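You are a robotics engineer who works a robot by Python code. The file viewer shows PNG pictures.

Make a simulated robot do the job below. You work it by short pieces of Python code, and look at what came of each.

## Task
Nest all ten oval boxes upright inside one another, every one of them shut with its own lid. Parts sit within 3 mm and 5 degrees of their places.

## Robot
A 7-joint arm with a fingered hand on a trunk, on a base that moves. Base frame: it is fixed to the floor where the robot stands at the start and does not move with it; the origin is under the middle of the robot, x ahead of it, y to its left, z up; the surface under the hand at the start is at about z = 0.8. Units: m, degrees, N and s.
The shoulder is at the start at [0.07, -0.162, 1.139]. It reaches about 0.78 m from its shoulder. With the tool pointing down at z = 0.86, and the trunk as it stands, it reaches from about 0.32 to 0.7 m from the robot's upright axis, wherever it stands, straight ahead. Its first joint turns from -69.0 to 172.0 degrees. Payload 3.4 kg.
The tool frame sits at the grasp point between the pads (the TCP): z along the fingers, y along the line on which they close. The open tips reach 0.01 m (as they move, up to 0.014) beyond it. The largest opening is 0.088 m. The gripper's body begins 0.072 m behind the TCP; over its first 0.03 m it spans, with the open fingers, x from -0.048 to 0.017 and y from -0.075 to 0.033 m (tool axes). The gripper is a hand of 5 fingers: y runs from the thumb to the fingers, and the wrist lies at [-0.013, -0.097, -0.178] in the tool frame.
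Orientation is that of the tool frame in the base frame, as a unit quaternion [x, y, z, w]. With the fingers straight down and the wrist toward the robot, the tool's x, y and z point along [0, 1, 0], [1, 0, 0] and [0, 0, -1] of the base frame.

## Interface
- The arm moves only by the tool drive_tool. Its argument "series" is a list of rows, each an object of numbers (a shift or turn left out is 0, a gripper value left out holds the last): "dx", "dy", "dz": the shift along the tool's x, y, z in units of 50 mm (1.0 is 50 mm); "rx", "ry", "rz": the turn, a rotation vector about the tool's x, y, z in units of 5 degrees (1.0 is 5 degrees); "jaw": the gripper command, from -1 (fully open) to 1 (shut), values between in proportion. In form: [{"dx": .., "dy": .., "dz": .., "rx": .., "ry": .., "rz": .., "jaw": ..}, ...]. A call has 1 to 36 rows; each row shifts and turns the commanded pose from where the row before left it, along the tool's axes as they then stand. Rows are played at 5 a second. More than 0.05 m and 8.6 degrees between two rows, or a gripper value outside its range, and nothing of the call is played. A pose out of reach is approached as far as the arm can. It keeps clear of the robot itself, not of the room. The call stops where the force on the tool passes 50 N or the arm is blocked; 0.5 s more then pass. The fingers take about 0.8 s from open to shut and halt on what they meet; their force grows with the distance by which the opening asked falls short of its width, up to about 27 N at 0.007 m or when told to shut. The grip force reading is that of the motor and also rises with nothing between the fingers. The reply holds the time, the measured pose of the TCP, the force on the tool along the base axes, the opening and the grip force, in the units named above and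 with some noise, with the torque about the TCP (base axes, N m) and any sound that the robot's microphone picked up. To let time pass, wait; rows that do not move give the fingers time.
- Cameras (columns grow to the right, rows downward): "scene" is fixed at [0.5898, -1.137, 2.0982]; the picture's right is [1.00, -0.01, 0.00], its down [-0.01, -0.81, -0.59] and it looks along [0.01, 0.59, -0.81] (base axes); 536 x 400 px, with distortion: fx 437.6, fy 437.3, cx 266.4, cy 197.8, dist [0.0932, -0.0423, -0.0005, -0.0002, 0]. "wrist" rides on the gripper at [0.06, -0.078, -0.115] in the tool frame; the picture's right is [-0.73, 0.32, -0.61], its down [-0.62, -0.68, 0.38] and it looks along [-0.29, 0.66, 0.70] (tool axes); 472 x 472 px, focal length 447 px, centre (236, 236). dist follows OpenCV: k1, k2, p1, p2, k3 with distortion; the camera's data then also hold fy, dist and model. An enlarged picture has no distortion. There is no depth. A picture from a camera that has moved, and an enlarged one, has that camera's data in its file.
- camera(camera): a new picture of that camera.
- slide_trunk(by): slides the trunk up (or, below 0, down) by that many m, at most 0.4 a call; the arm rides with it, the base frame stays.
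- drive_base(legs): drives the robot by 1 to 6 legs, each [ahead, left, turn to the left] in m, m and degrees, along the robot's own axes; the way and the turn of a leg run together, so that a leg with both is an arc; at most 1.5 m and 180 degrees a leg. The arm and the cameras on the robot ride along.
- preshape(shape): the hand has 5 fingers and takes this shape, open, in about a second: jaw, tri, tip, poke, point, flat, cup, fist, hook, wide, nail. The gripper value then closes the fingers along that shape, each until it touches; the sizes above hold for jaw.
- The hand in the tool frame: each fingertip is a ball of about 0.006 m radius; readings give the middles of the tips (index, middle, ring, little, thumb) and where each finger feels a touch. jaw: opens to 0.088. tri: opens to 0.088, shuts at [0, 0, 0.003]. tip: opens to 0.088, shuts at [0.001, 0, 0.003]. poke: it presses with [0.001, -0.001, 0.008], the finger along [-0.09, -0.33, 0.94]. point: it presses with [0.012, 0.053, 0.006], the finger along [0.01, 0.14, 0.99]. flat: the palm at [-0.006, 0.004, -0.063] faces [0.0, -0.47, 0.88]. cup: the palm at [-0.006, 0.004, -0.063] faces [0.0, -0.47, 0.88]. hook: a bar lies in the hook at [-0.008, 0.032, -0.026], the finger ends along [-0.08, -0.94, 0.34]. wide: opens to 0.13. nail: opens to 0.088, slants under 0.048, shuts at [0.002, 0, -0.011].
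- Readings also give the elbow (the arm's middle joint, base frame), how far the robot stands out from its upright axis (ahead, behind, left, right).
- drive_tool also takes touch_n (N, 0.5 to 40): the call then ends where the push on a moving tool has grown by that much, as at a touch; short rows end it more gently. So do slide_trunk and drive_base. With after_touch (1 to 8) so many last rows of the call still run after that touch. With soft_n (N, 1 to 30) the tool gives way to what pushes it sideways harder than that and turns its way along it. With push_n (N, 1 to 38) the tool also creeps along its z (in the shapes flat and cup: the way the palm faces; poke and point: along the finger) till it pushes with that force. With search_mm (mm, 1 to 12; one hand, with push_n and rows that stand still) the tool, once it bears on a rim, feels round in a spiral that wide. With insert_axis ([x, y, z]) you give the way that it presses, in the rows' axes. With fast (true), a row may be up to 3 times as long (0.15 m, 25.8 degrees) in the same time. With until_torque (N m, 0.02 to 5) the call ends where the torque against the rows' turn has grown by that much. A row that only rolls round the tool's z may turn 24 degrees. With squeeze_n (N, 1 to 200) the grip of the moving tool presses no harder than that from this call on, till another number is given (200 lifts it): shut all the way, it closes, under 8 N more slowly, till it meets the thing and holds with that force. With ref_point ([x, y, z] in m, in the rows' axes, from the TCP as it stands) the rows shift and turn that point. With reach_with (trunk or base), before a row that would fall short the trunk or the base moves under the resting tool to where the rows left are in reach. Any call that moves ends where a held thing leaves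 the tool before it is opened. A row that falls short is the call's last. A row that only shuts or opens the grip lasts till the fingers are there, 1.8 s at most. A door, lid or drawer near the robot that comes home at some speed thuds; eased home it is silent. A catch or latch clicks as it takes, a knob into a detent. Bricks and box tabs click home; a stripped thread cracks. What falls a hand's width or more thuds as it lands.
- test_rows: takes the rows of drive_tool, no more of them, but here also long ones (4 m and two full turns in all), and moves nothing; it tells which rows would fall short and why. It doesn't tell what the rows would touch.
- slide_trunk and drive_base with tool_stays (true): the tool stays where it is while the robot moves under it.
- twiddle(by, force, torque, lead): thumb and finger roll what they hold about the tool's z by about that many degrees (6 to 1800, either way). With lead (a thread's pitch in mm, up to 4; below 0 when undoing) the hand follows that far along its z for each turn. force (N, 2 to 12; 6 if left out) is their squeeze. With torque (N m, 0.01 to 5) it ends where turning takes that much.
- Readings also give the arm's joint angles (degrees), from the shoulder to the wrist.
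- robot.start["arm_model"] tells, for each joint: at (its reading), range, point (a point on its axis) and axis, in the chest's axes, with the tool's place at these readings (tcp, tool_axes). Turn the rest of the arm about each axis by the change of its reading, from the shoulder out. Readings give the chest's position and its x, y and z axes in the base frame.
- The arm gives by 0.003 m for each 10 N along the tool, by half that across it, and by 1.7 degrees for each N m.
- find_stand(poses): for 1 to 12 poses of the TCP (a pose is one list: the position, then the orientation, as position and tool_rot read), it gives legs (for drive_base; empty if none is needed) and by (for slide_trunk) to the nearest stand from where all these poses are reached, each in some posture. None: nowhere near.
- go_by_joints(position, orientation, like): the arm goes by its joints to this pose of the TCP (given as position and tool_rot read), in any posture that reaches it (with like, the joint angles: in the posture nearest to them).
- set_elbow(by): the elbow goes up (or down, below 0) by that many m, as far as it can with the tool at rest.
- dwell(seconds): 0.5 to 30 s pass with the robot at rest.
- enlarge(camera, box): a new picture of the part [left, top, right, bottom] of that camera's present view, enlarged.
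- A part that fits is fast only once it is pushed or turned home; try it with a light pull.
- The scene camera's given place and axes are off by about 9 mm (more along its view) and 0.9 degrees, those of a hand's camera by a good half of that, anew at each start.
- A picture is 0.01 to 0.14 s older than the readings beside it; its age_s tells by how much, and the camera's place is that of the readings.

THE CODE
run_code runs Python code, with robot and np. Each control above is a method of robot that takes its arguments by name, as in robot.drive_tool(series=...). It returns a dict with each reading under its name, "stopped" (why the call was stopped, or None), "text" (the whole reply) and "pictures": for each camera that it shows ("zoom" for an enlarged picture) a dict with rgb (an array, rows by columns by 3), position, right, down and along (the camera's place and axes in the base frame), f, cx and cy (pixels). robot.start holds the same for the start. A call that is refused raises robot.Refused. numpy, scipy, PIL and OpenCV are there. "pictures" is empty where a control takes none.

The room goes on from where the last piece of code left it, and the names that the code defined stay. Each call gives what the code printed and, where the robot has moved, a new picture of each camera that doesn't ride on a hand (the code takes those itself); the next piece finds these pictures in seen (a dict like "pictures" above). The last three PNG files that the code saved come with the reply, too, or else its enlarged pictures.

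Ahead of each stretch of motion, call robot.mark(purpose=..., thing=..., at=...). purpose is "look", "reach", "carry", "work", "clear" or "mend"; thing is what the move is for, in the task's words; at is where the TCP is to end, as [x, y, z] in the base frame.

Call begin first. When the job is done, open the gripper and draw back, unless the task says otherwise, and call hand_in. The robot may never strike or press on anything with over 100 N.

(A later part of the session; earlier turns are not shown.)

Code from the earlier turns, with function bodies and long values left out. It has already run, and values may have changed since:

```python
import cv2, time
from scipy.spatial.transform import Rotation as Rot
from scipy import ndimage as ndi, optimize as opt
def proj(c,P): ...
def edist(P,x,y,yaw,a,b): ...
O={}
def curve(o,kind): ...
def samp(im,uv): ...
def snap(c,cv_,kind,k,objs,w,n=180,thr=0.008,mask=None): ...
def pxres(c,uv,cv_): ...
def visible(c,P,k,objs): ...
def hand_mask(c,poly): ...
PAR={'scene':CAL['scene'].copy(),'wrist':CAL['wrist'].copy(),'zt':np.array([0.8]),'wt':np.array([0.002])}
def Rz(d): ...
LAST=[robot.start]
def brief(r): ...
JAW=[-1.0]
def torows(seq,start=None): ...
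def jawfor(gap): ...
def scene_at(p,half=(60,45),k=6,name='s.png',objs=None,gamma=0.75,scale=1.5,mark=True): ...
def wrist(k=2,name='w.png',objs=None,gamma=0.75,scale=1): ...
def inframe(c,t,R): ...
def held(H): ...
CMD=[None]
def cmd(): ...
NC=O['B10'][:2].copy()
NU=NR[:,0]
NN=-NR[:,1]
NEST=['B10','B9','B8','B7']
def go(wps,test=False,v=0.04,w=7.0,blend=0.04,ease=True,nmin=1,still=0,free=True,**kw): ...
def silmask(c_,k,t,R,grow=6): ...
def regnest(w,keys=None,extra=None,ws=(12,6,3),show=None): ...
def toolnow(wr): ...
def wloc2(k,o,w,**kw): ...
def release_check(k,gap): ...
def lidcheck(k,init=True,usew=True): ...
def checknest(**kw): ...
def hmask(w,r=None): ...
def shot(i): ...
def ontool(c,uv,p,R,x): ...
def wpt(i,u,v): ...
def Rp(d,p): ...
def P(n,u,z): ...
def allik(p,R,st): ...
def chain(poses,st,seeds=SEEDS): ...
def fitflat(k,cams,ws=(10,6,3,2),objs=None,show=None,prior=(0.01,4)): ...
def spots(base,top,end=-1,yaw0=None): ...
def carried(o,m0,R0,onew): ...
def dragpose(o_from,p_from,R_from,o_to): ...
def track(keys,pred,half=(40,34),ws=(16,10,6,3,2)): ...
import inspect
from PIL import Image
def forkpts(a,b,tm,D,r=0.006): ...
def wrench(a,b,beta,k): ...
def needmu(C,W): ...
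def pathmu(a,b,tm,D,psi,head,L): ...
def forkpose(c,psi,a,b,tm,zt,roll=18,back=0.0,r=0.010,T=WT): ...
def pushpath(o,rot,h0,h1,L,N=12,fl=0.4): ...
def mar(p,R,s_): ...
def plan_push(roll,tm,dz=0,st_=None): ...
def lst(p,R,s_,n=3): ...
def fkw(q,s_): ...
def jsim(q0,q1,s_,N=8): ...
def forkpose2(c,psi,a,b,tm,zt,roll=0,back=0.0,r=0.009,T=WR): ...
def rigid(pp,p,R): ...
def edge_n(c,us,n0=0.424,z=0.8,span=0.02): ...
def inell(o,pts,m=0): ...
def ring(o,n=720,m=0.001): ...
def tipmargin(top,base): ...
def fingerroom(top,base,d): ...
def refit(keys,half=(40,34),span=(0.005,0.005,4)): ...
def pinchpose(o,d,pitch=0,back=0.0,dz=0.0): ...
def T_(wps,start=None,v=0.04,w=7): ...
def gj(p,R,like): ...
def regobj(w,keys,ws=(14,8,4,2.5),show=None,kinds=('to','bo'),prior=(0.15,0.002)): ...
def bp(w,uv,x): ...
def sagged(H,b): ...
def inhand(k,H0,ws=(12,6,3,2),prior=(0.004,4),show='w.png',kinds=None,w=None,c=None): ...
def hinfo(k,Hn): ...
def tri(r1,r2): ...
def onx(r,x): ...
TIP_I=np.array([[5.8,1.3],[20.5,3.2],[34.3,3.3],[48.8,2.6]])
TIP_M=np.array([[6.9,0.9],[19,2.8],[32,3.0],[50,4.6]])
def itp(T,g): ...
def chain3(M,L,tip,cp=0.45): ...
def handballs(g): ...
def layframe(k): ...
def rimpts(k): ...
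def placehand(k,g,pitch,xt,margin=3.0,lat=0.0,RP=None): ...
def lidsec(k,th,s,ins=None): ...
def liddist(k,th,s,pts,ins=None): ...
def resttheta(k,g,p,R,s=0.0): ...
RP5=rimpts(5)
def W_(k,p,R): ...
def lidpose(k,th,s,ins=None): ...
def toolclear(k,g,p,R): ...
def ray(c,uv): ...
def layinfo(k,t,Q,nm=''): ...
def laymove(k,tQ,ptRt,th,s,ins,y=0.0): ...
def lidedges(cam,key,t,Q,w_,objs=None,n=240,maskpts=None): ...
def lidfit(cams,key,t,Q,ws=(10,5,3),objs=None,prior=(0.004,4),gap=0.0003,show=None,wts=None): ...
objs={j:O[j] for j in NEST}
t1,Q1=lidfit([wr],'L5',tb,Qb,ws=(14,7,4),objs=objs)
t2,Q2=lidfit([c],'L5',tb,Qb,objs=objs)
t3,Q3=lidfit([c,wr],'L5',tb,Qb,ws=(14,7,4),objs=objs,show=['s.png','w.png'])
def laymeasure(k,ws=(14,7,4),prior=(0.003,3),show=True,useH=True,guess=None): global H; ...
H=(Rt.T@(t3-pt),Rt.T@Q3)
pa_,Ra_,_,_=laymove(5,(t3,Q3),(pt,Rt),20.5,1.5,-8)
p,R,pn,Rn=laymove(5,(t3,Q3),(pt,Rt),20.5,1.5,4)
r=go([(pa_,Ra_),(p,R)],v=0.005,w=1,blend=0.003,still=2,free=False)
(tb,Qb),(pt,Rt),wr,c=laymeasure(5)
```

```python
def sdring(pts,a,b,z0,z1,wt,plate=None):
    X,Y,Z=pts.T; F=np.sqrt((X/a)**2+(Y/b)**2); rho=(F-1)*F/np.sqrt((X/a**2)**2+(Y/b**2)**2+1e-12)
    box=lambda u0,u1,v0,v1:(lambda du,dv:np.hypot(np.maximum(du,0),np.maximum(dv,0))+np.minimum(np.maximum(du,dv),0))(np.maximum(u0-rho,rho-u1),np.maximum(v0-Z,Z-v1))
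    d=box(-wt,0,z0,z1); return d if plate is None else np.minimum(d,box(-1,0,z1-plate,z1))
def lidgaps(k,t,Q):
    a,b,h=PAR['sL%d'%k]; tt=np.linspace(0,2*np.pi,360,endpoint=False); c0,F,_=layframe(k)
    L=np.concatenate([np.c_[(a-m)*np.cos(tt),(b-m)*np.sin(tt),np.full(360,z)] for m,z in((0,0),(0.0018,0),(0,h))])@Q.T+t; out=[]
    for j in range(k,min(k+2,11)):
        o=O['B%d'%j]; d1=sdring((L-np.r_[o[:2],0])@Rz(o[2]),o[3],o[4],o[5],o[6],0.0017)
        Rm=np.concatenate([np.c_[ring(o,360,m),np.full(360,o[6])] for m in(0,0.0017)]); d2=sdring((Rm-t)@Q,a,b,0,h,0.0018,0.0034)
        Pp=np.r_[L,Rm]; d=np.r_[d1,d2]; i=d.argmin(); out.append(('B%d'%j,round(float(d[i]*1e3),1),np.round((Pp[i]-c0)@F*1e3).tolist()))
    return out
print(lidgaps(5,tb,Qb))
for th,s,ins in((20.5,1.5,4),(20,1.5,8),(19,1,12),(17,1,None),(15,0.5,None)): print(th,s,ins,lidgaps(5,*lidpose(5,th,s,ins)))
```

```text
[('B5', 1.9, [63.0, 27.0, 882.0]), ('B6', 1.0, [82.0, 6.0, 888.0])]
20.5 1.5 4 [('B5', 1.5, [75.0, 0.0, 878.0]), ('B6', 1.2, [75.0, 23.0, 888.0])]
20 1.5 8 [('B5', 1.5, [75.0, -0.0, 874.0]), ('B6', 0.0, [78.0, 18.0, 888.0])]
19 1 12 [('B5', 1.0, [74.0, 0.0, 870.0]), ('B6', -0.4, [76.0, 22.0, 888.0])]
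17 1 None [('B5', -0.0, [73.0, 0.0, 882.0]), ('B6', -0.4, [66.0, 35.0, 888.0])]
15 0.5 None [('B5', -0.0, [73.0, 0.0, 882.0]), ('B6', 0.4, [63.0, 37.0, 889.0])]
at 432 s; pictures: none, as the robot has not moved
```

```python
c0,F,_=layframe(5)
print('tips now',np.round((pt+Rt@np.array([-1,7,1])/1e3-c0)@F*1e3,1))
for th in(16,14,12,10,8,6.5,5.7):
    best=max((s for s in np.arange(0,6,0.1) for y in(0,-0.4,-0.8) if min(x[1] for x in lidgaps(5,*(lambda t,Q:(t+F[:,1]*y/1e3,Q))(*lidpose(5,th,s)))[1:])>=0),default=None) if True else None
    if best is not None:
        cc,ex,ez,(a,b,h)=lidsec(5,th,best); print(th,'max s %.1f'%best,'near inner corner x %.1f'%(cc-(a-1.8)*ex)[0])
KF=[(16,13,-56),(30,21,-58),(44,29,-61),(56,36,-65),(62,40,-69)]
for g,pi_,xt in KF:
    p,R,part,rp,tp=placehand(5,g,pi_,xt,margin=3.5,lat=-1.5,RP=RP5); print(g,pi_,xt,np.round(p,1),'tip z %.1f'%tp[2],part,np.round(rp),resttheta(5,g,p,R))
```

```text
tips now [-48.8  -0.3 936.5]
16 max s 1.6 near inner corner x -71.1
14 max s 2.3 near inner corner x -71.8
12 max s 3.0 near inner corner x -72.3
10 max s 3.7 near inner corner x -72.6
8 max s 4.4 near inner corner x -72.7
6.5 max s 4.9 near inner corner x -72.7
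5.7 max s 5.1 near inner corner x -72.7
16 13 -56 [-55.   -1.5 936.3] tip z 922.8 2 [-126.   22.  914.] (np.float64(23.2), 0, 23, array([15.8,  1.5]))
30 21 -58 [-53.2  -1.5 932.3] tip z 911.3 1 [-106.    8.  901.] (np.float64(19.0), 0, 22, array([14.1, 16.1]))
44 29 -61 [-49.9  -1.5 931.1] tip z 904.6 1 [-106.    8.  901.] (np.float64(17.4), 0, 22, array([11.7, 25.5]))
56 36 -65 [-47.1  -1.5 927. ] tip z 896.9 1 [-106.    8.  901.] (np.float64(15.4), 0, 19, array([ 9. , 31.4]))
62 40 -69 [-47.   -1.5 926.3] tip z 894.9 1 [-94.   8. 895.] (np.float64(14.8), 0, 22, array([10. , 34.8]))
at 432 s; pictures: none, as the robot has not moved
```

```python
def relseq(k,ptRt,keys,N,margin=3.5,lat=-1.5,RP=None):
    """rows of the release: keys are (gap,pitch,xt); starts at the true present pose"""
    c0,F,_=layframe(k); pt,Rt=ptRt; pl=(pt-c0)@F*1e3; Rl=F.T@Rt; p0_=np.degrees(-np.arcsin(Rl[2,2])); x0=(pl+Rl@np.r_[-1,(itp(TIP_I,4)+itp(TIP_M,4))/2])[0]
    K=np.array([(4,p0_,x0)]+list(keys),float); RP=rimpts(k) if RP is None else RP
    q0,R0_,*_=placehand(k,*K[0],margin=margin,lat=lat,RP=RP); dp=pl-q0; dr=Rot.from_matrix(Rl@R0_.T).as_rotvec(); out=[]
    for g in np.linspace(4,K[-1,0],N+1)[1:]:
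        pi_,xt=np.interp(g,K[:,0],K[:,1]),np.interp(g,K[:,0],K[:,2]); q,R,*_=placehand(k,g,pi_,xt,margin=margin,lat=lat,RP=RP); f=max(0,1-(g-4)/22)
        out.append((*W_(k,q+f*dp,Rot.from_rotvec(f*dr).as_matrix()@R),g))
    return out
RS=relseq(5,(pt,Rt),KF,14,RP=RP5)
dcmd=cmd()[0]-pt; dRc=cmd()[1]@Rt.T; print(np.round(dcmd*1e3,1),np.round(np.degrees(Rot.from_matrix(dRc).as_rotvec()),2))
for p,R,g in RS: print(round(g),np.round((p-c0)@F*1e3,1),'pitch %.1f'%np.degrees(-np.arcsin(R[2,2])),toolclear(5,g,p,R))
def playseq(S,still=2,**kw):
    seq=[(p+dcmd,R,jawfor(g/1e3)) for p,R,g in S]; rows=torows(seq,cmd())+[dict(dx=0.0)]*still
    r=robot.drive_tool(series=rows,**kw); brief(r); JAW[0]=seq[-1][2]; CMD[0]=(seq[-1][0],seq[-1][1]) if not r['stopped'] else None; print('   tips',r['fingertips']); return r
robot.mark(purpose='carry',thing='lid 5',at=[float(x) for x in RS[-1][0]])
r=playseq(RS[:8])
th=resttheta(5,RS[7][2],(RS[7][0]-c0)@F*1e3,F.T@RS[7][1])[0]; print(th)
(tb,Qb),(pt,Rt),wr,c=laymeasure(5,guess=lidpose(5,th,0.8),ws=(24,12,6,4))
```

```text
[1.1 0.3 0.9] [-0.23  0.29 -0.13]
8 [-51.2  -0.9 942.2] pitch 9.5 (5.2, 2)
12 [-53.3  -1.1 940.2] pitch 11.4 (4.9, 2)
16 [-55.   -1.2 937.7] pitch 13.3 (4.5, 2)
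21 [-54.7  -1.3 934.5] pitch 15.6 (4.3, 1)
25 [-54.2  -1.5 933. ] pitch 18.0 (3.7, 1)
29 [-53.5  -1.5 932.4] pitch 20.3 (3.5, 1)
33 [-52.6  -1.5 932.2] pitch 22.7 (3.5, 1)
37 [-51.7  -1.5 932.3] pitch 25.1 (3.5, 1)
41 [-50.7  -1.5 931.7] pitch 27.4 (3.5, 1)
45 [-49.6  -1.5 930.8] pitch 29.8 (3.5, 1)
50 [-48.8  -1.5 929.6] pitch 32.3 (3.5, 1)
54 [-47.8  -1.5 928. ] pitch 34.7 (3.5, 1)
58 [-47.1  -1.5 926.2] pitch 37.2 (3.5, 1)
62 [-47.   -1.5 926.3] pitch 40.0 (3.5, 1)
t 434.4 stop None p [0.5163, -0.1776, 0.9316] yaw -105.0 zaxis [ 0.234  0.876 -0.422] F [-0.4, -0.1, -0.4] T [0.0, 0.01, 0.01] gap 0.037 ff 0.1
   q [31.1, 65.2, -50.2, 89.2, -85.1, 60.6, -66.9] base [0.0675, 0.091, 0.1] chest [0.0667, 0.0869, 1.2961] {'mean force': [-0.24, 0.21, -0.34], "joints allow a turn about the tool's z of": [40.0, -50.0]}
   tips [[0.009, 0.0254, 0.0042], [-0.0065, 0.0228, 0.0037], [-0.0207, -0.0063, -0.0463], [-0.031, -0.0076, -0.0525], [0.0006, -0.0256, 0.0022]]
18.4
reg deg [-0.03  0.02  0.08] mm [ 0.7 -0.9 -1.6] inl 573 / 631
lidfit [('s', 'far', 94, 0.1, 0.3), ('s', 'in', 70, -0.1, 0.2), ('s', 'bo', 73, -0.4, 0.4), ('w', 'far', 49, 0.2, 0.5), ('w', 'in', 35, -0.7, 0.8), ('w', 'bo', 40, 0.8, 1.1)] gap [-0.2 -0.3 -0.2]
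guess tilt 18.4 roll 0.0 yaw 0.0 | far corner s 0.8 y -0.0 over rim -15.9 | near bottom x -71.7 y -0.0 z 914.8
both tilt 12.8 roll -9.8 yaw 1.1 | far corner s -0.6 y -1.2 over rim -3.4 | near bottom x -77.1 y -4.2 z 912.9
in hand: apex top [ -1.1  10.6 -19.2] sag -12.1 yaw -0.9 roll -10.2
true-cmd [-0.6  0.  -1.2] hand clear (3.6, 1)
at 434 s; pictures: scene, s.png, w.png
```

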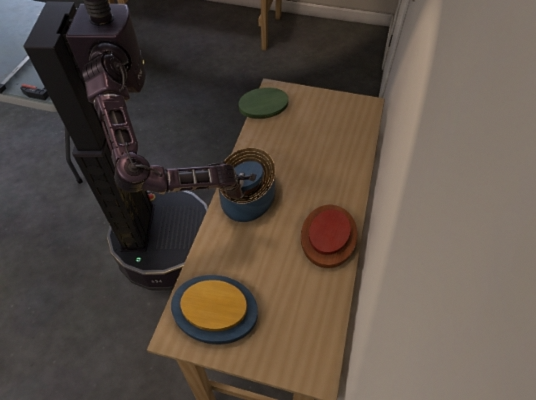

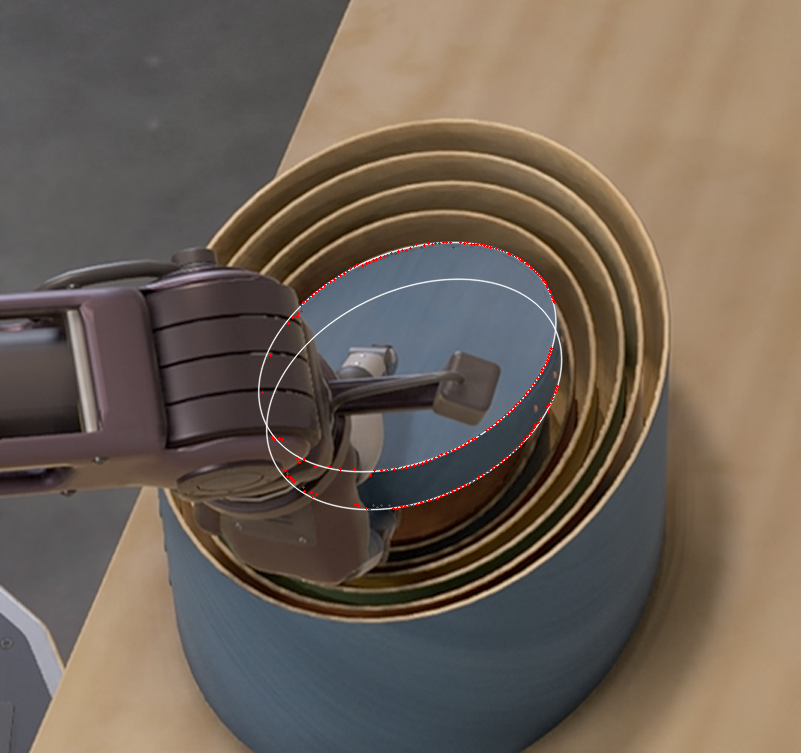

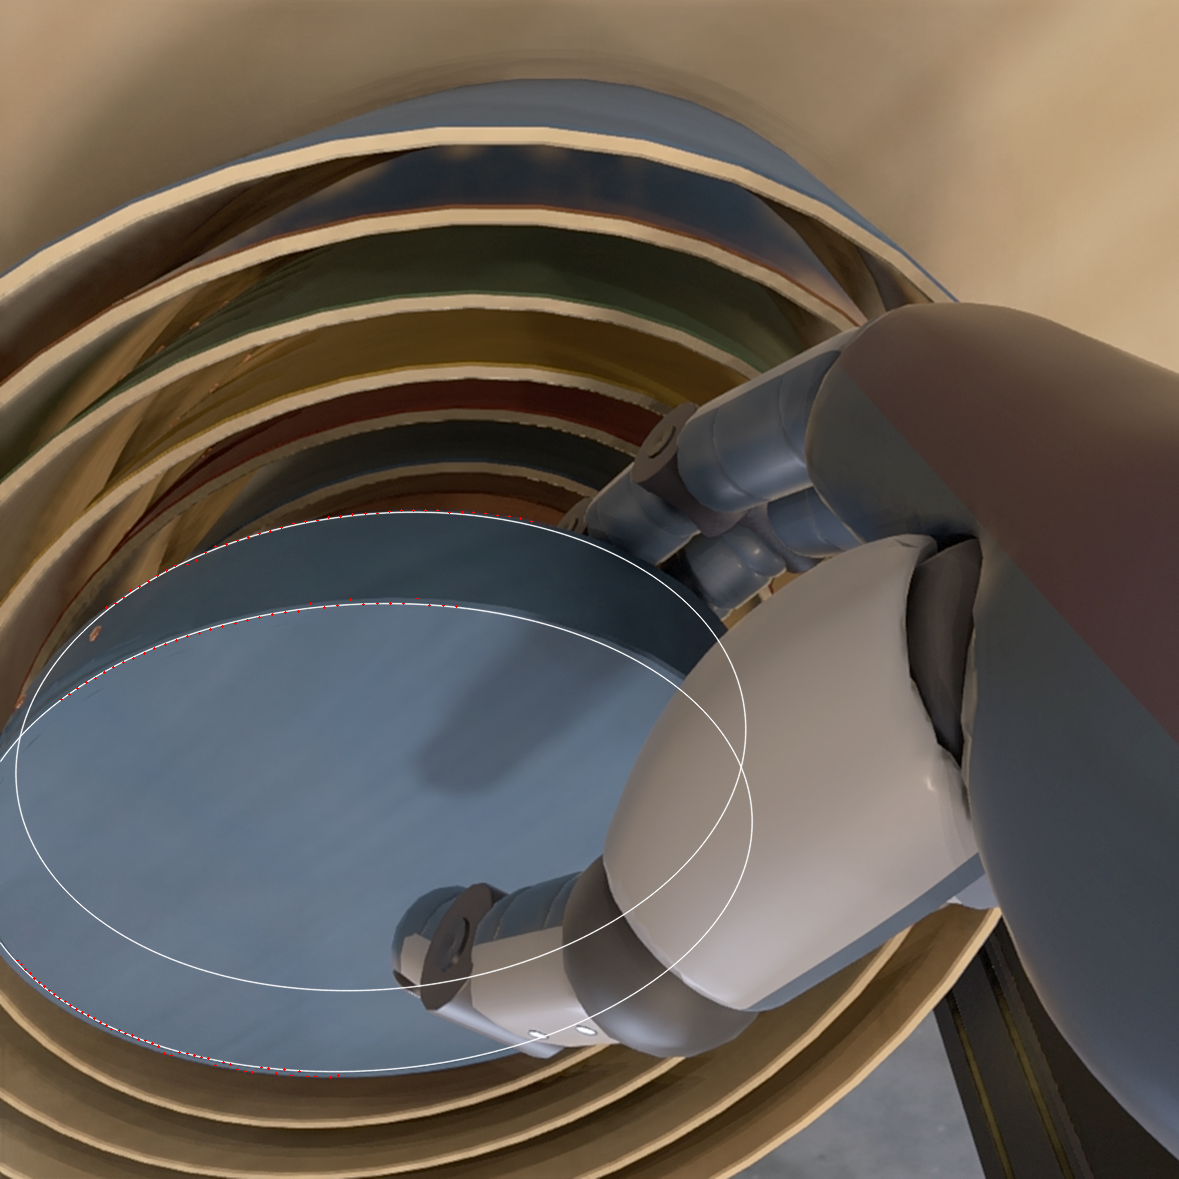

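```python
def skirtmap(k,t,Q,step=15):
    a,b,h=PAR['sL%d'%k]; c0,F,_=layframe(k); Q=Q@Rz(180) if (F.T@Q)[0,0]<0 else Q; o=O['B%d'%k]; o2=O['B%d'%(k+1)] if k<10 else None
    for an in range(-180,180,step):
        s_=np.radians(an); pi_=t+Q@[(a-.0018)*np.cos(s_),(b-.0018)*np.sin(s_),0]; po=t+Q@[a*np.cos(s_),b*np.sin(s_),0]; ptop=t+Q@[a*np.cos(s_),b*np.sin(s_),h]
        l='%5d z over rim %6.1f  inner corner outside own wall %5.1f'%(an,(pi_[2]-o[6])*1e3,edist(pi_[None],*o[:5])[0]*1e3)
        if o2 is not None:
            f=np.clip((o2[6]-po[2])/(ptop[2]-po[2]),0,1); pm=po+(ptop-po)*f; l+='  room to next wall: bottom %5.1f at its rim %5.1f'%(-edist(po[None],*o2[:5])[0]*1e3-1.7,-edist(pm[None],*o2[:5])[0]*1e3-1.7)
        print(l)
skirtmap(5,tb,Qb); print(lidgaps(5,tb,Qb))
cz=scene_at(np.r_[NC+0.03*NU[:2],0.89],half=(20,16),k=8,name='s.png',objs={},scale=2,gamma=0.6)
```

```text
-180 z over rim   30.3  inner corner outside own wall   2.3  room to next wall: bottom   6.6 at its rim   6.6
 -165 z over rim   32.2  inner corner outside own wall   2.9  room to next wall: bottom   5.7 at its rim   5.7
 -150 z over rim   32.9  inner corner outside own wall   3.4  room to next wall: bottom   4.6 at its rim   4.6
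 -135 z over rim   32.2  inner corner outside own wall   3.8  room to next wall: bottom   3.7 at its rim   3.7
 -120 z over rim   30.2  inner corner outside own wall   4.1  room to next wall: bottom   3.0 at its rim   3.0
 -105 z over rim   27.1  inner corner outside own wall   4.4  room to next wall: bottom   2.7 at its rim   2.7
  -90 z over rim   23.0  inner corner outside own wall   4.4  room to next wall: bottom   2.6 at its rim   2.6
  -75 z over rim   18.3  inner corner outside own wall   4.3  room to next wall: bottom   2.9 at its rim   2.9
  -60 z over rim   13.3  inner corner outside own wall   3.9  room to next wall: bottom   3.5 at its rim   3.5
  -45 z over rim    8.3  inner corner outside own wall   3.2  room to next wall: bottom   4.5 at its rim   4.5
  -30 z over rim    3.6  inner corner outside own wall   2.2  room to next wall: bottom   5.7 at its rim   5.6
  -15 z over rim   -0.4  inner corner outside own wall   0.8  room to next wall: bottom   7.0 at its rim   6.0
    0 z over rim   -3.4  inner corner outside own wall  -0.6  room to next wall: bottom   7.9 at its rim   5.6
   15 z over rim   -5.3  inner corner outside own wall  -1.7  room to next wall: bottom   8.1 at its rim   4.7
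   30 z over rim   -5.9  inner corner outside own wall  -2.2  room to next wall: bottom   7.7 at its rim   4.0
   45 z over rim   -5.2  inner corner outside own wall  -2.1  room to next wall: bottom   7.1 at its rim   3.7
   60 z over rim   -3.2  inner corner outside own wall  -1.8  room to next wall: bottom   6.4 at its rim   3.9
   75 z over rim   -0.1  inner corner outside own wall  -1.3  room to next wall: bottom   6.0 at its rim   4.5
   90 z over rim    3.9  inner corner outside own wall  -0.8  room to next wall: bottom   5.8 at its rim   5.3
  105 z over rim    8.6  inner corner outside own wall  -0.3  room to next wall: bottom   5.8 at its rim   5.8
  120 z over rim   13.6  inner corner outside own wall   0.1  room to next wall: bottom   6.0 at its rim   6.0
  135 z over rim   18.6  inner corner outside own wall   0.6  room to next wall: bottom   6.4 at its rim   6.4
  150 z over rim   23.3  inner corner outside own wall   1.1  room to next wall: bottom   6.8 at its rim   6.8
  165 z over rim   27.3  inner corner outside own wall   1.7  room to next wall: bottom   6.9 at its rim   6.9
[('B5', -0.9, [38.0, 46.0, 882.0]), ('B6', 3.5, [55.0, 44.0, 888.0])]
at 434 s; pictures: s.png
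```

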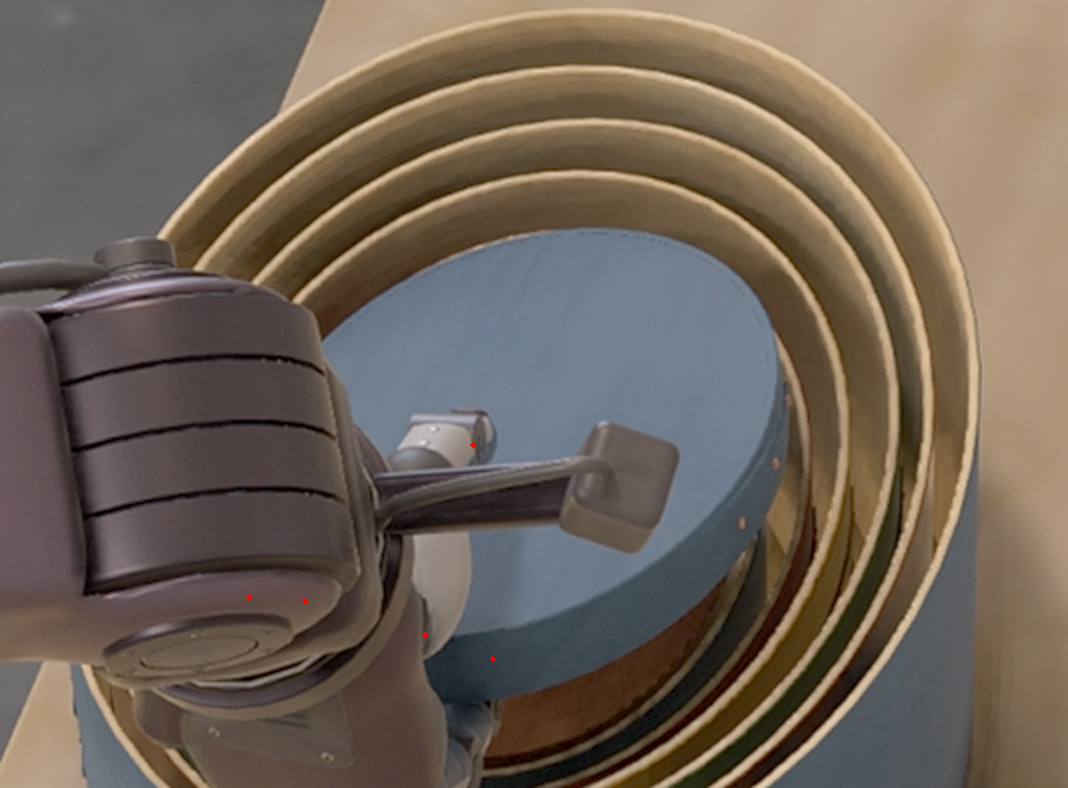

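```python
w=wrist(k=3,name=None); 
HM=hand_mask(w,[(430,415),(470,380),(520,330),(690,240),(944,240),(944,944),(760,944),(740,760),(600,830),(530,860),(430,860),(325,820),(300,750),(350,695),(470,680),(500,600),(560,510),(530,470),(480,450)])
w['mask']=HM
wr=regnest(w,keys=['B10','B9','B8','B7'],extra=silmask(w,'L5',tb,Qb,grow=10),show='w0.png')
c=scene_at(np.r_[NC,0.9],half=(42,42),k=10,name=None); c['mask']=hand_mask(c,np.array([(0,280),(140,270),(180,235),(270,260),(310,300),(345,335),(400,335),(445,345),(510,350),(500,430),(440,425),(390,420),(390,460),(360,490),(410,510),(390,580),(330,595),(200,560),(150,510),(0,510)])/1.5)
t3,Q3=lidfit([c,wr],'L5',tb,Qb,ws=(6,4,3),objs={j:O[j] for j in NEST},show=['s.png','w.png'],gap=0.0005); layinfo(5,t3,Q3)
t4,Q4=lidfit([c],'L5',tb,Qb,ws=(6,4,3),objs={j:O[j] for j in NEST}); layinfo(5,t4,Q4,'scene')
t5,Q5=lidfit([wr],'L5',tb,Qb,ws=(6,4,3),objs={j:O[j] for j in NEST}); layinfo(5,t5,Q5,'wrist')
v=dict(wr); v['rgb']=(255*(wr['rgb']/255.)**.6).astype(np.uint8); 
im=v['rgb'].copy()
for j in NEST:
    for m in(0,0.0017):
        uv=proj(wr,np.c_[ring(O[j],500,m),np.full(500,O[j][6])])
        for u in uv[::3]:
            if 0<u[0]<943 and 0<u[1]<943: im[int(round(u[1])),int(round(u[0]))]=(0,255,0)
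Image.fromarray(im[230:560,0:560]).resize((1400,825),Image.LANCZOS).save('w0.png')
```

```text
reg deg [ 0.03 -0.01  0.07] mm [ 0.7 -1.  -1.6] inl 356 / 443
lidfit [('s', 'far', 89, 0.0, 0.4), ('s', 'in', 70, 0.0, 0.3), ('s', 'bo', 68, -0.1, 0.2), ('w', 'far', 78, 0.0, 0.4), ('w', 'in', 20, -1.0, 1.0), ('w', 'bo', 30, 0.5, 0.5)] gap [-0.2 -0.3 -0.2]
 tilt 12.8 roll -10.0 yaw 0.8 | far corner s -1.4 y -1.8 over rim -2.5 | near bottom x -77.9 y -3.8 z 913.7
lidfit [('s', 'far', 92, 0.1, 0.2), ('s', 'in', 68, 0.2, 0.2), ('s', 'bo', 70, -0.3, 0.3)] gap [0. 0. 0.]
scene tilt 12.8 roll -10.4 yaw 1.1 | far corner s 0.9 y -1.1 over rim -5.4 | near bottom x -75.6 y -3.9 z 910.9
lidfit [('w', 'far', 80, 0.0, 0.3), ('w', 'in', 21, -0.0, 0.4), ('w', 'bo', 30, -0.1, 0.5)] gap [0. 0. 0.]
wrist tilt 13.4 roll -9.9 yaw 3.3 | far corner s -0.9 y 1.6 over rim -4.1 | near bottom x -76.8 y -7.1 z 913.8
at 434 s; pictures: s.png, w.png, w0.png
```

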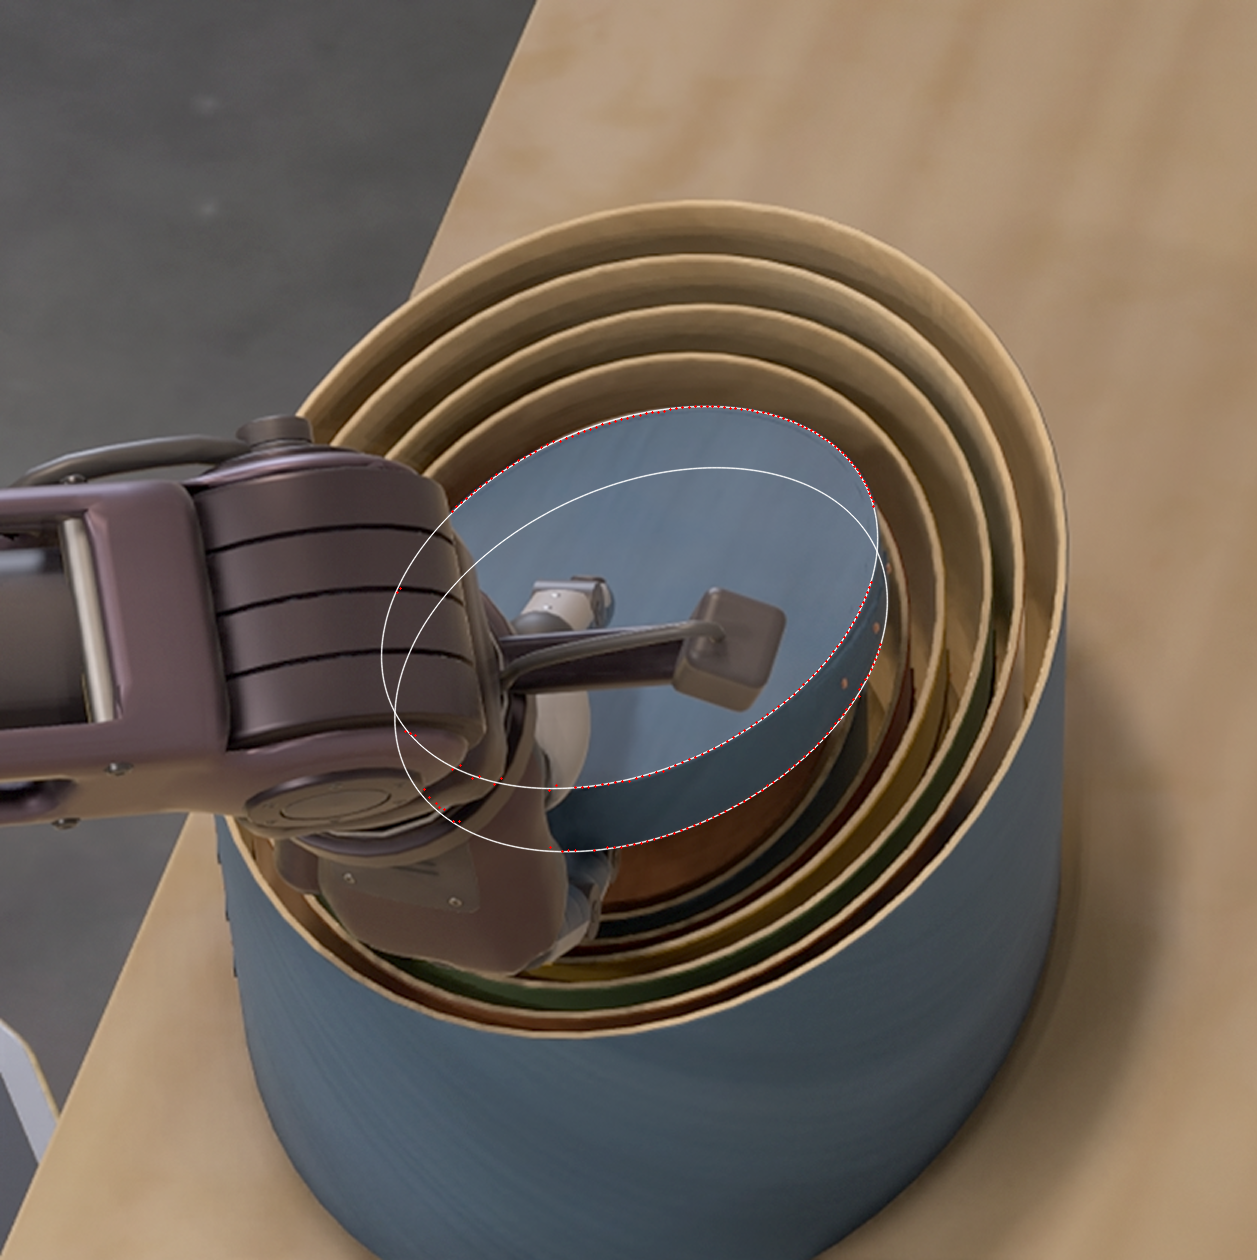

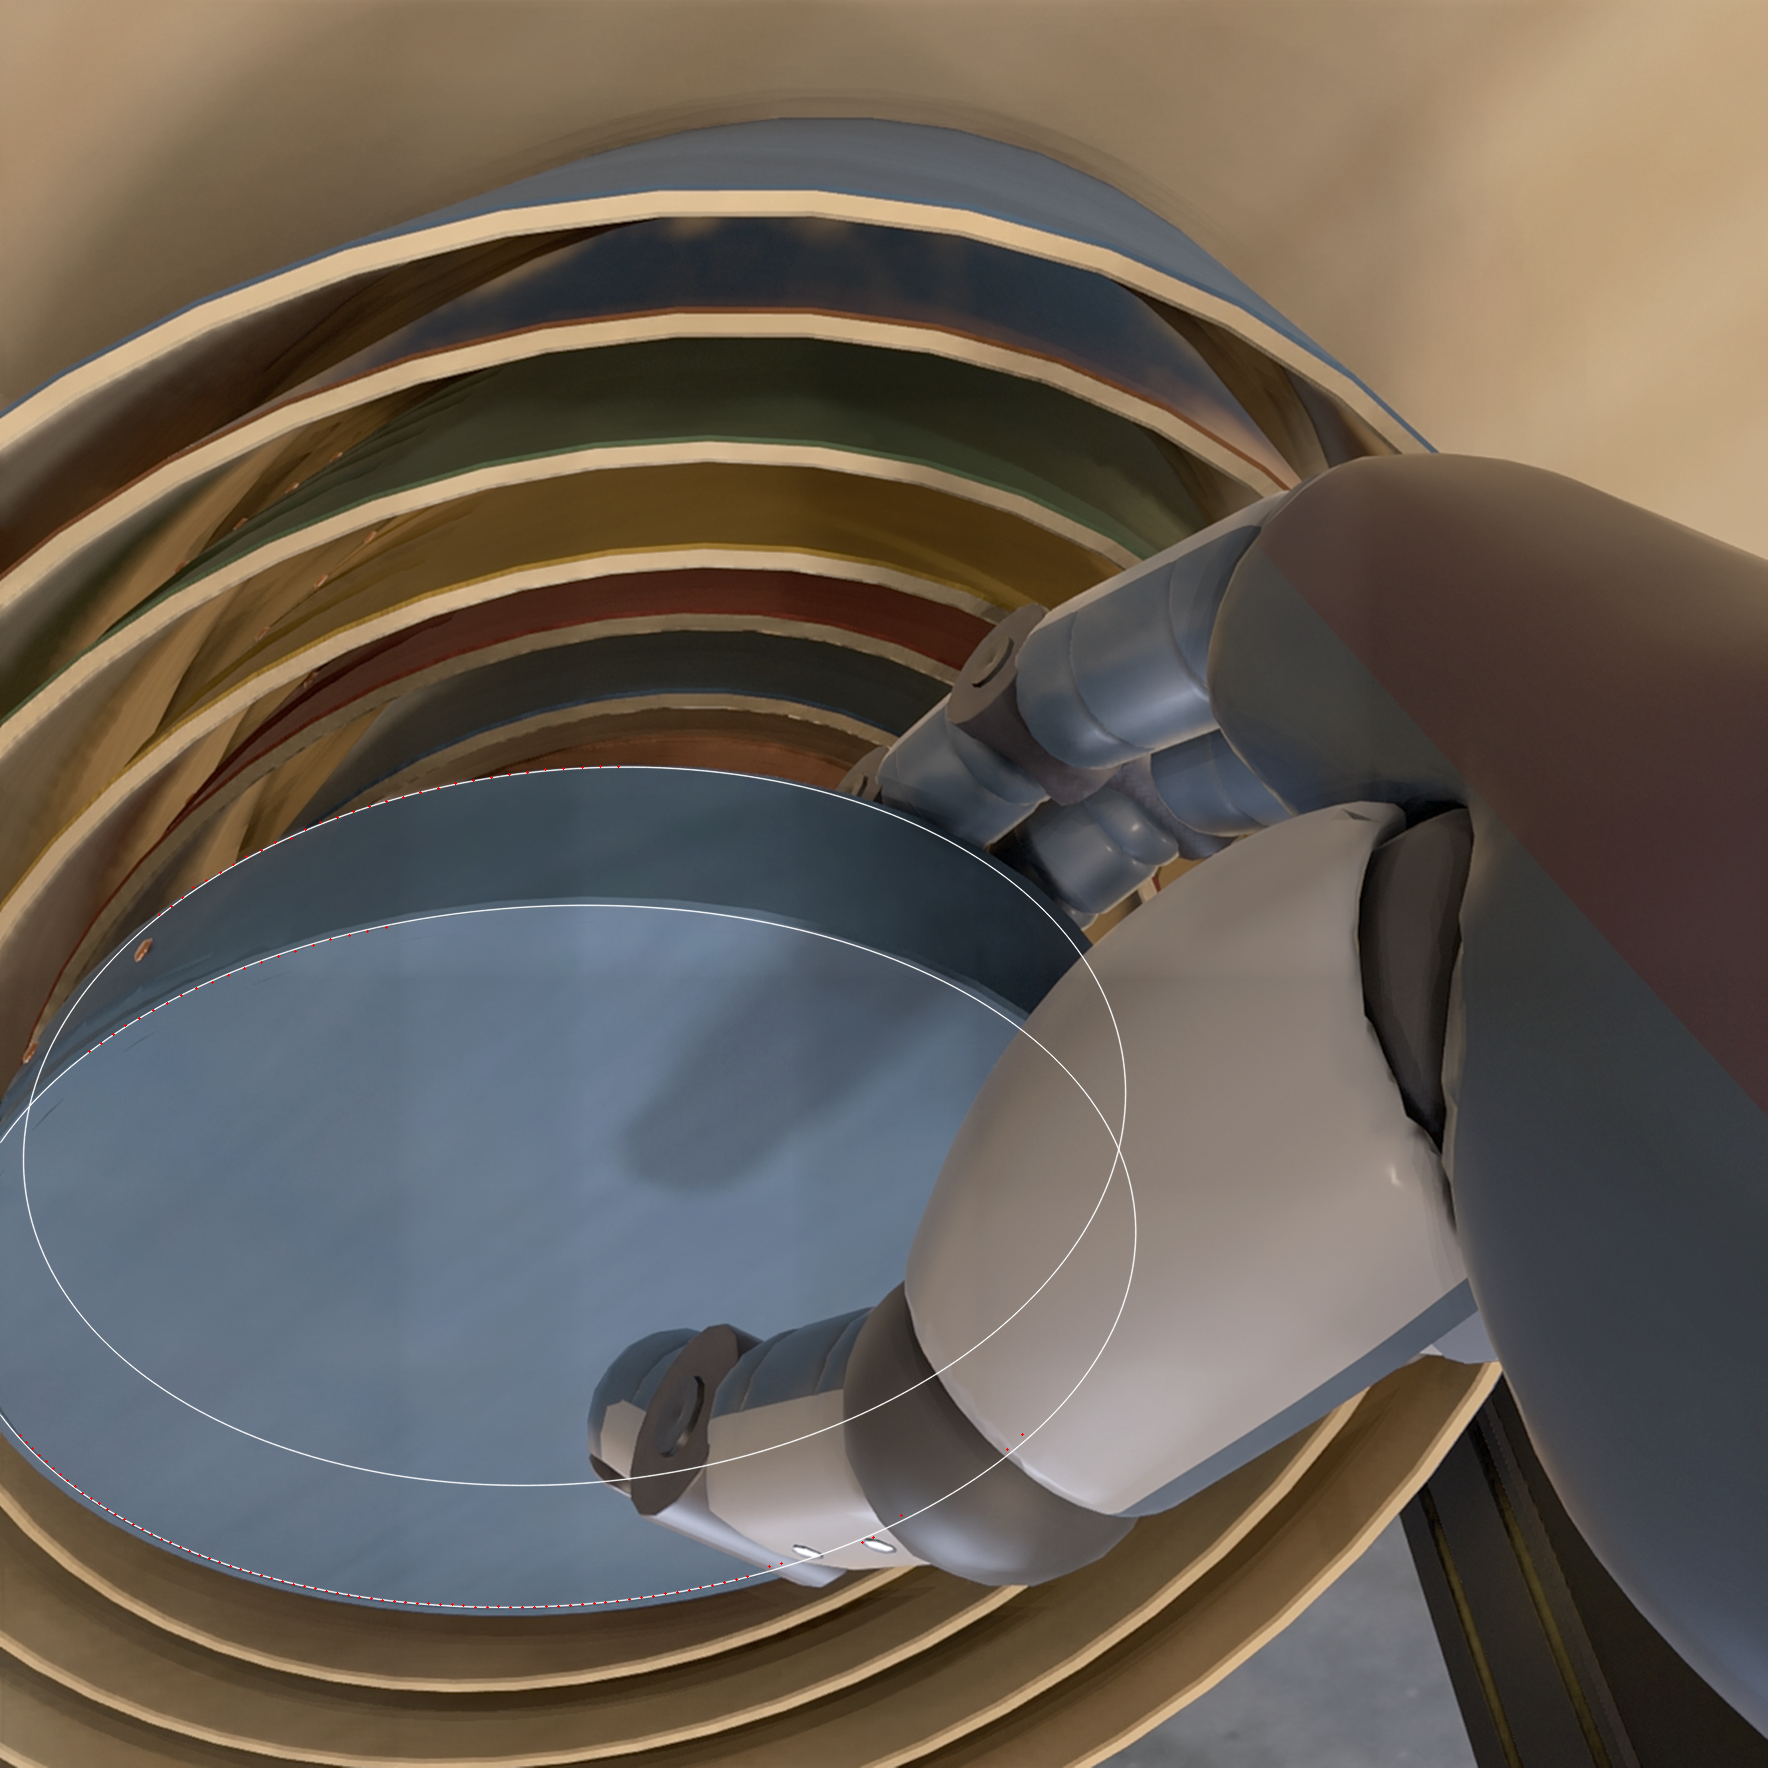

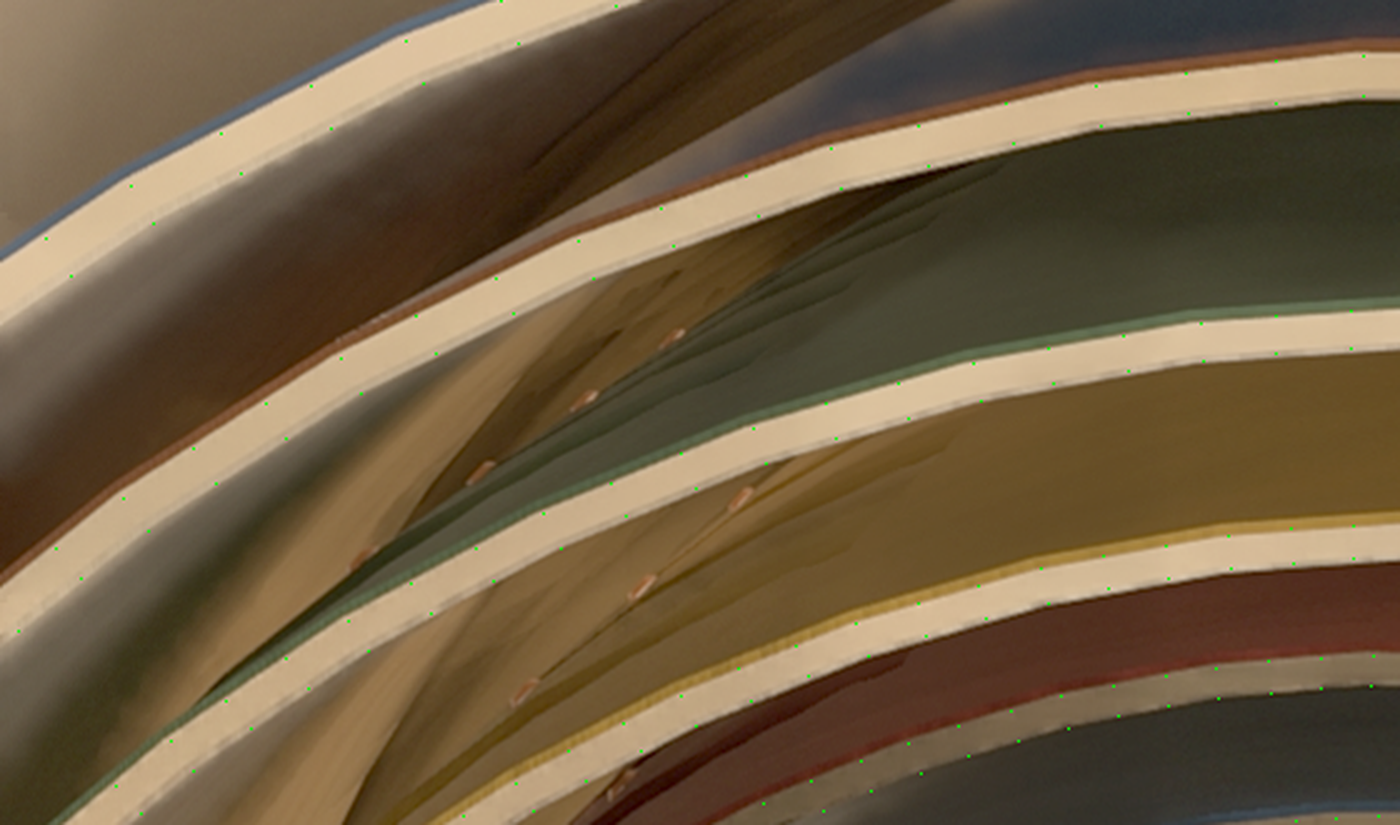

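```python
src=inspect.getsource(lidedges)
src=src.replace("""            pts.append(uv[i]+s[pk_[0]]*N[i])""","""            j=pk_[0]
            if kd!='in':
                ch=p/(p.sum(1,keepdims=True)+0.03); dch=np.linalg.norm(ch-ch[:10].mean(0),axis=1)
                if dch.max()<0.035: continue
                j0=np.argmax(dch>min(0.4*dch.max(),0.07)); al=np.where((g[1:-1]>=g[:-2])&(g[1:-1]>g[2:])&(g[1:-1]>0.15*g.max()))[0]+1; j=al[np.abs(al-j0).argmin()]
                if abs(j-j0)>8 or j<=12 or j>=len(s)-13: continue
            pts.append(uv[i]+s[j]*N[i])""").replace("if not len(pk_) or pk_[0]<=12 or pk_[0]>=len(s)-13: continue","if not len(pk_) or (kd=='in' and (pk_[0]<=12 or pk_[0]>=len(s)-13)): continue")
exec(src); LIDEDGES_SRC=src
w=wrist(k=2,name=None); w['mask']=HM2=hand_mask(w,[(445,415),(470,380),(520,330),(690,240),(944,240),(944,944),(760,944),(740,760),(600,830),(530,860),(430,860),(325,820),(300,750),(350,695),(470,680),(500,600),(560,510),(575,490),(560,470),(520,450),(470,430)])
wr=regnest(w,keys=['B10','B9','B8','B7'],extra=silmask(w,'L5',tb,Qb,grow=10))
objs={j:O[j] for j in NEST}
t3,Q3=lidfit([c,wr],'L5',tb,Qb,ws=(9,6,4),objs=objs,show=['s.png','w.png'],gap=0.0005); layinfo(5,t3,Q3)
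t4,Q4=lidfit([c],'L5',tb,Qb,ws=(6,4,3),objs=objs); layinfo(5,t4,Q4,'scene')
t5,Q5=lidfit([wr],'L5',tb,Qb,ws=(9,6,4),objs=objs); layinfo(5,t5,Q5,'wrist')
def boxshift(cams,j,masks):
    obs=[]
    for cm,m in zip(cams,masks):
        cc=dict(cm); cc['mask']=m
        for kd in('ro','ri'):
            uv=snap(cc,curve(O[j],kd),kd,j,objs,5 if cm['cam']=='wrist' else 2.5)
            if len(uv): obs.append((cm,kd,uv))
    def f(p):
        o=O[j].copy(); o[:2]+=p[0]*NU[:2]+p[1]*NN[:2]; return np.concatenate([pxres(cm,uv,curve(o,kd))-{'ro':.4,'ri':-.4}[kd] for cm,kd,uv in obs])
    s=opt.least_squares(f,[0,0],x_scale=.001,loss='cauchy'); print(j,'shift along,far',np.round(s.x*1e3,1),[len(x[2]) for x in obs])
for j in('B7','B6','B5'): boxshift([c,wr],j,[c['mask']|silmask(c,'L5',t3,Q3,grow=4),wr['nmask']])
```

```text
reg deg [-0.02  0.04  0.07] mm [ 0.8 -0.9 -1.6] inl 464 / 488
lidfit [('s', 'far', 92, 0.1, 0.4), ('s', 'in', 71, 0.1, 0.3), ('s', 'bo', 70, -0.1, 0.2), ('w', 'far', 64, 0.0, 0.2), ('w', 'in', 51, -0.1, 0.3), ('w', 'bo', 53, 0.0, 0.5)] gap [-0.4 -0.1  0.1]
 tilt 12.6 roll -10.0 yaw -0.4 | far corner s -3.5 y -3.7 over rim 0.1 | near bottom x -80.2 y -2.7 z 915.8
lidfit [('s', 'far', 91, -0.0, 0.3), ('s', 'in', 72, -0.1, 0.2), ('s', 'bo', 67, 0.0, 0.3)] gap [0. 0. 0.]
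scene tilt 12.5 roll -9.9 yaw -0.7 | far corner s -1.5 y -3.4 over rim -2.2 | near bottom x -78.2 y -1.5 z 913.2
lidfit [('w', 'far', 66, 0.0, 0.2), ('w', 'in', 54, -0.2, 0.2), ('w', 'bo', 51, 0.0, 0.3)] gap [-0. -0.  0.]
wrist tilt 12.5 roll -10.1 yaw -0.4 | far corner s -3.6 y -3.4 over rim 0.1 | near bottom x -80.3 y -2.3 z 915.6
B7 shift along,far [0.2 0.2] [122, 121, 84, 85]
B6 shift along,far [-0.   0.2] [68, 59, 41, 36]
B5 shift along,far [-0.1  0.3] [41, 42, 22, 19]
at 434 s; pictures: s.png, w.png
```

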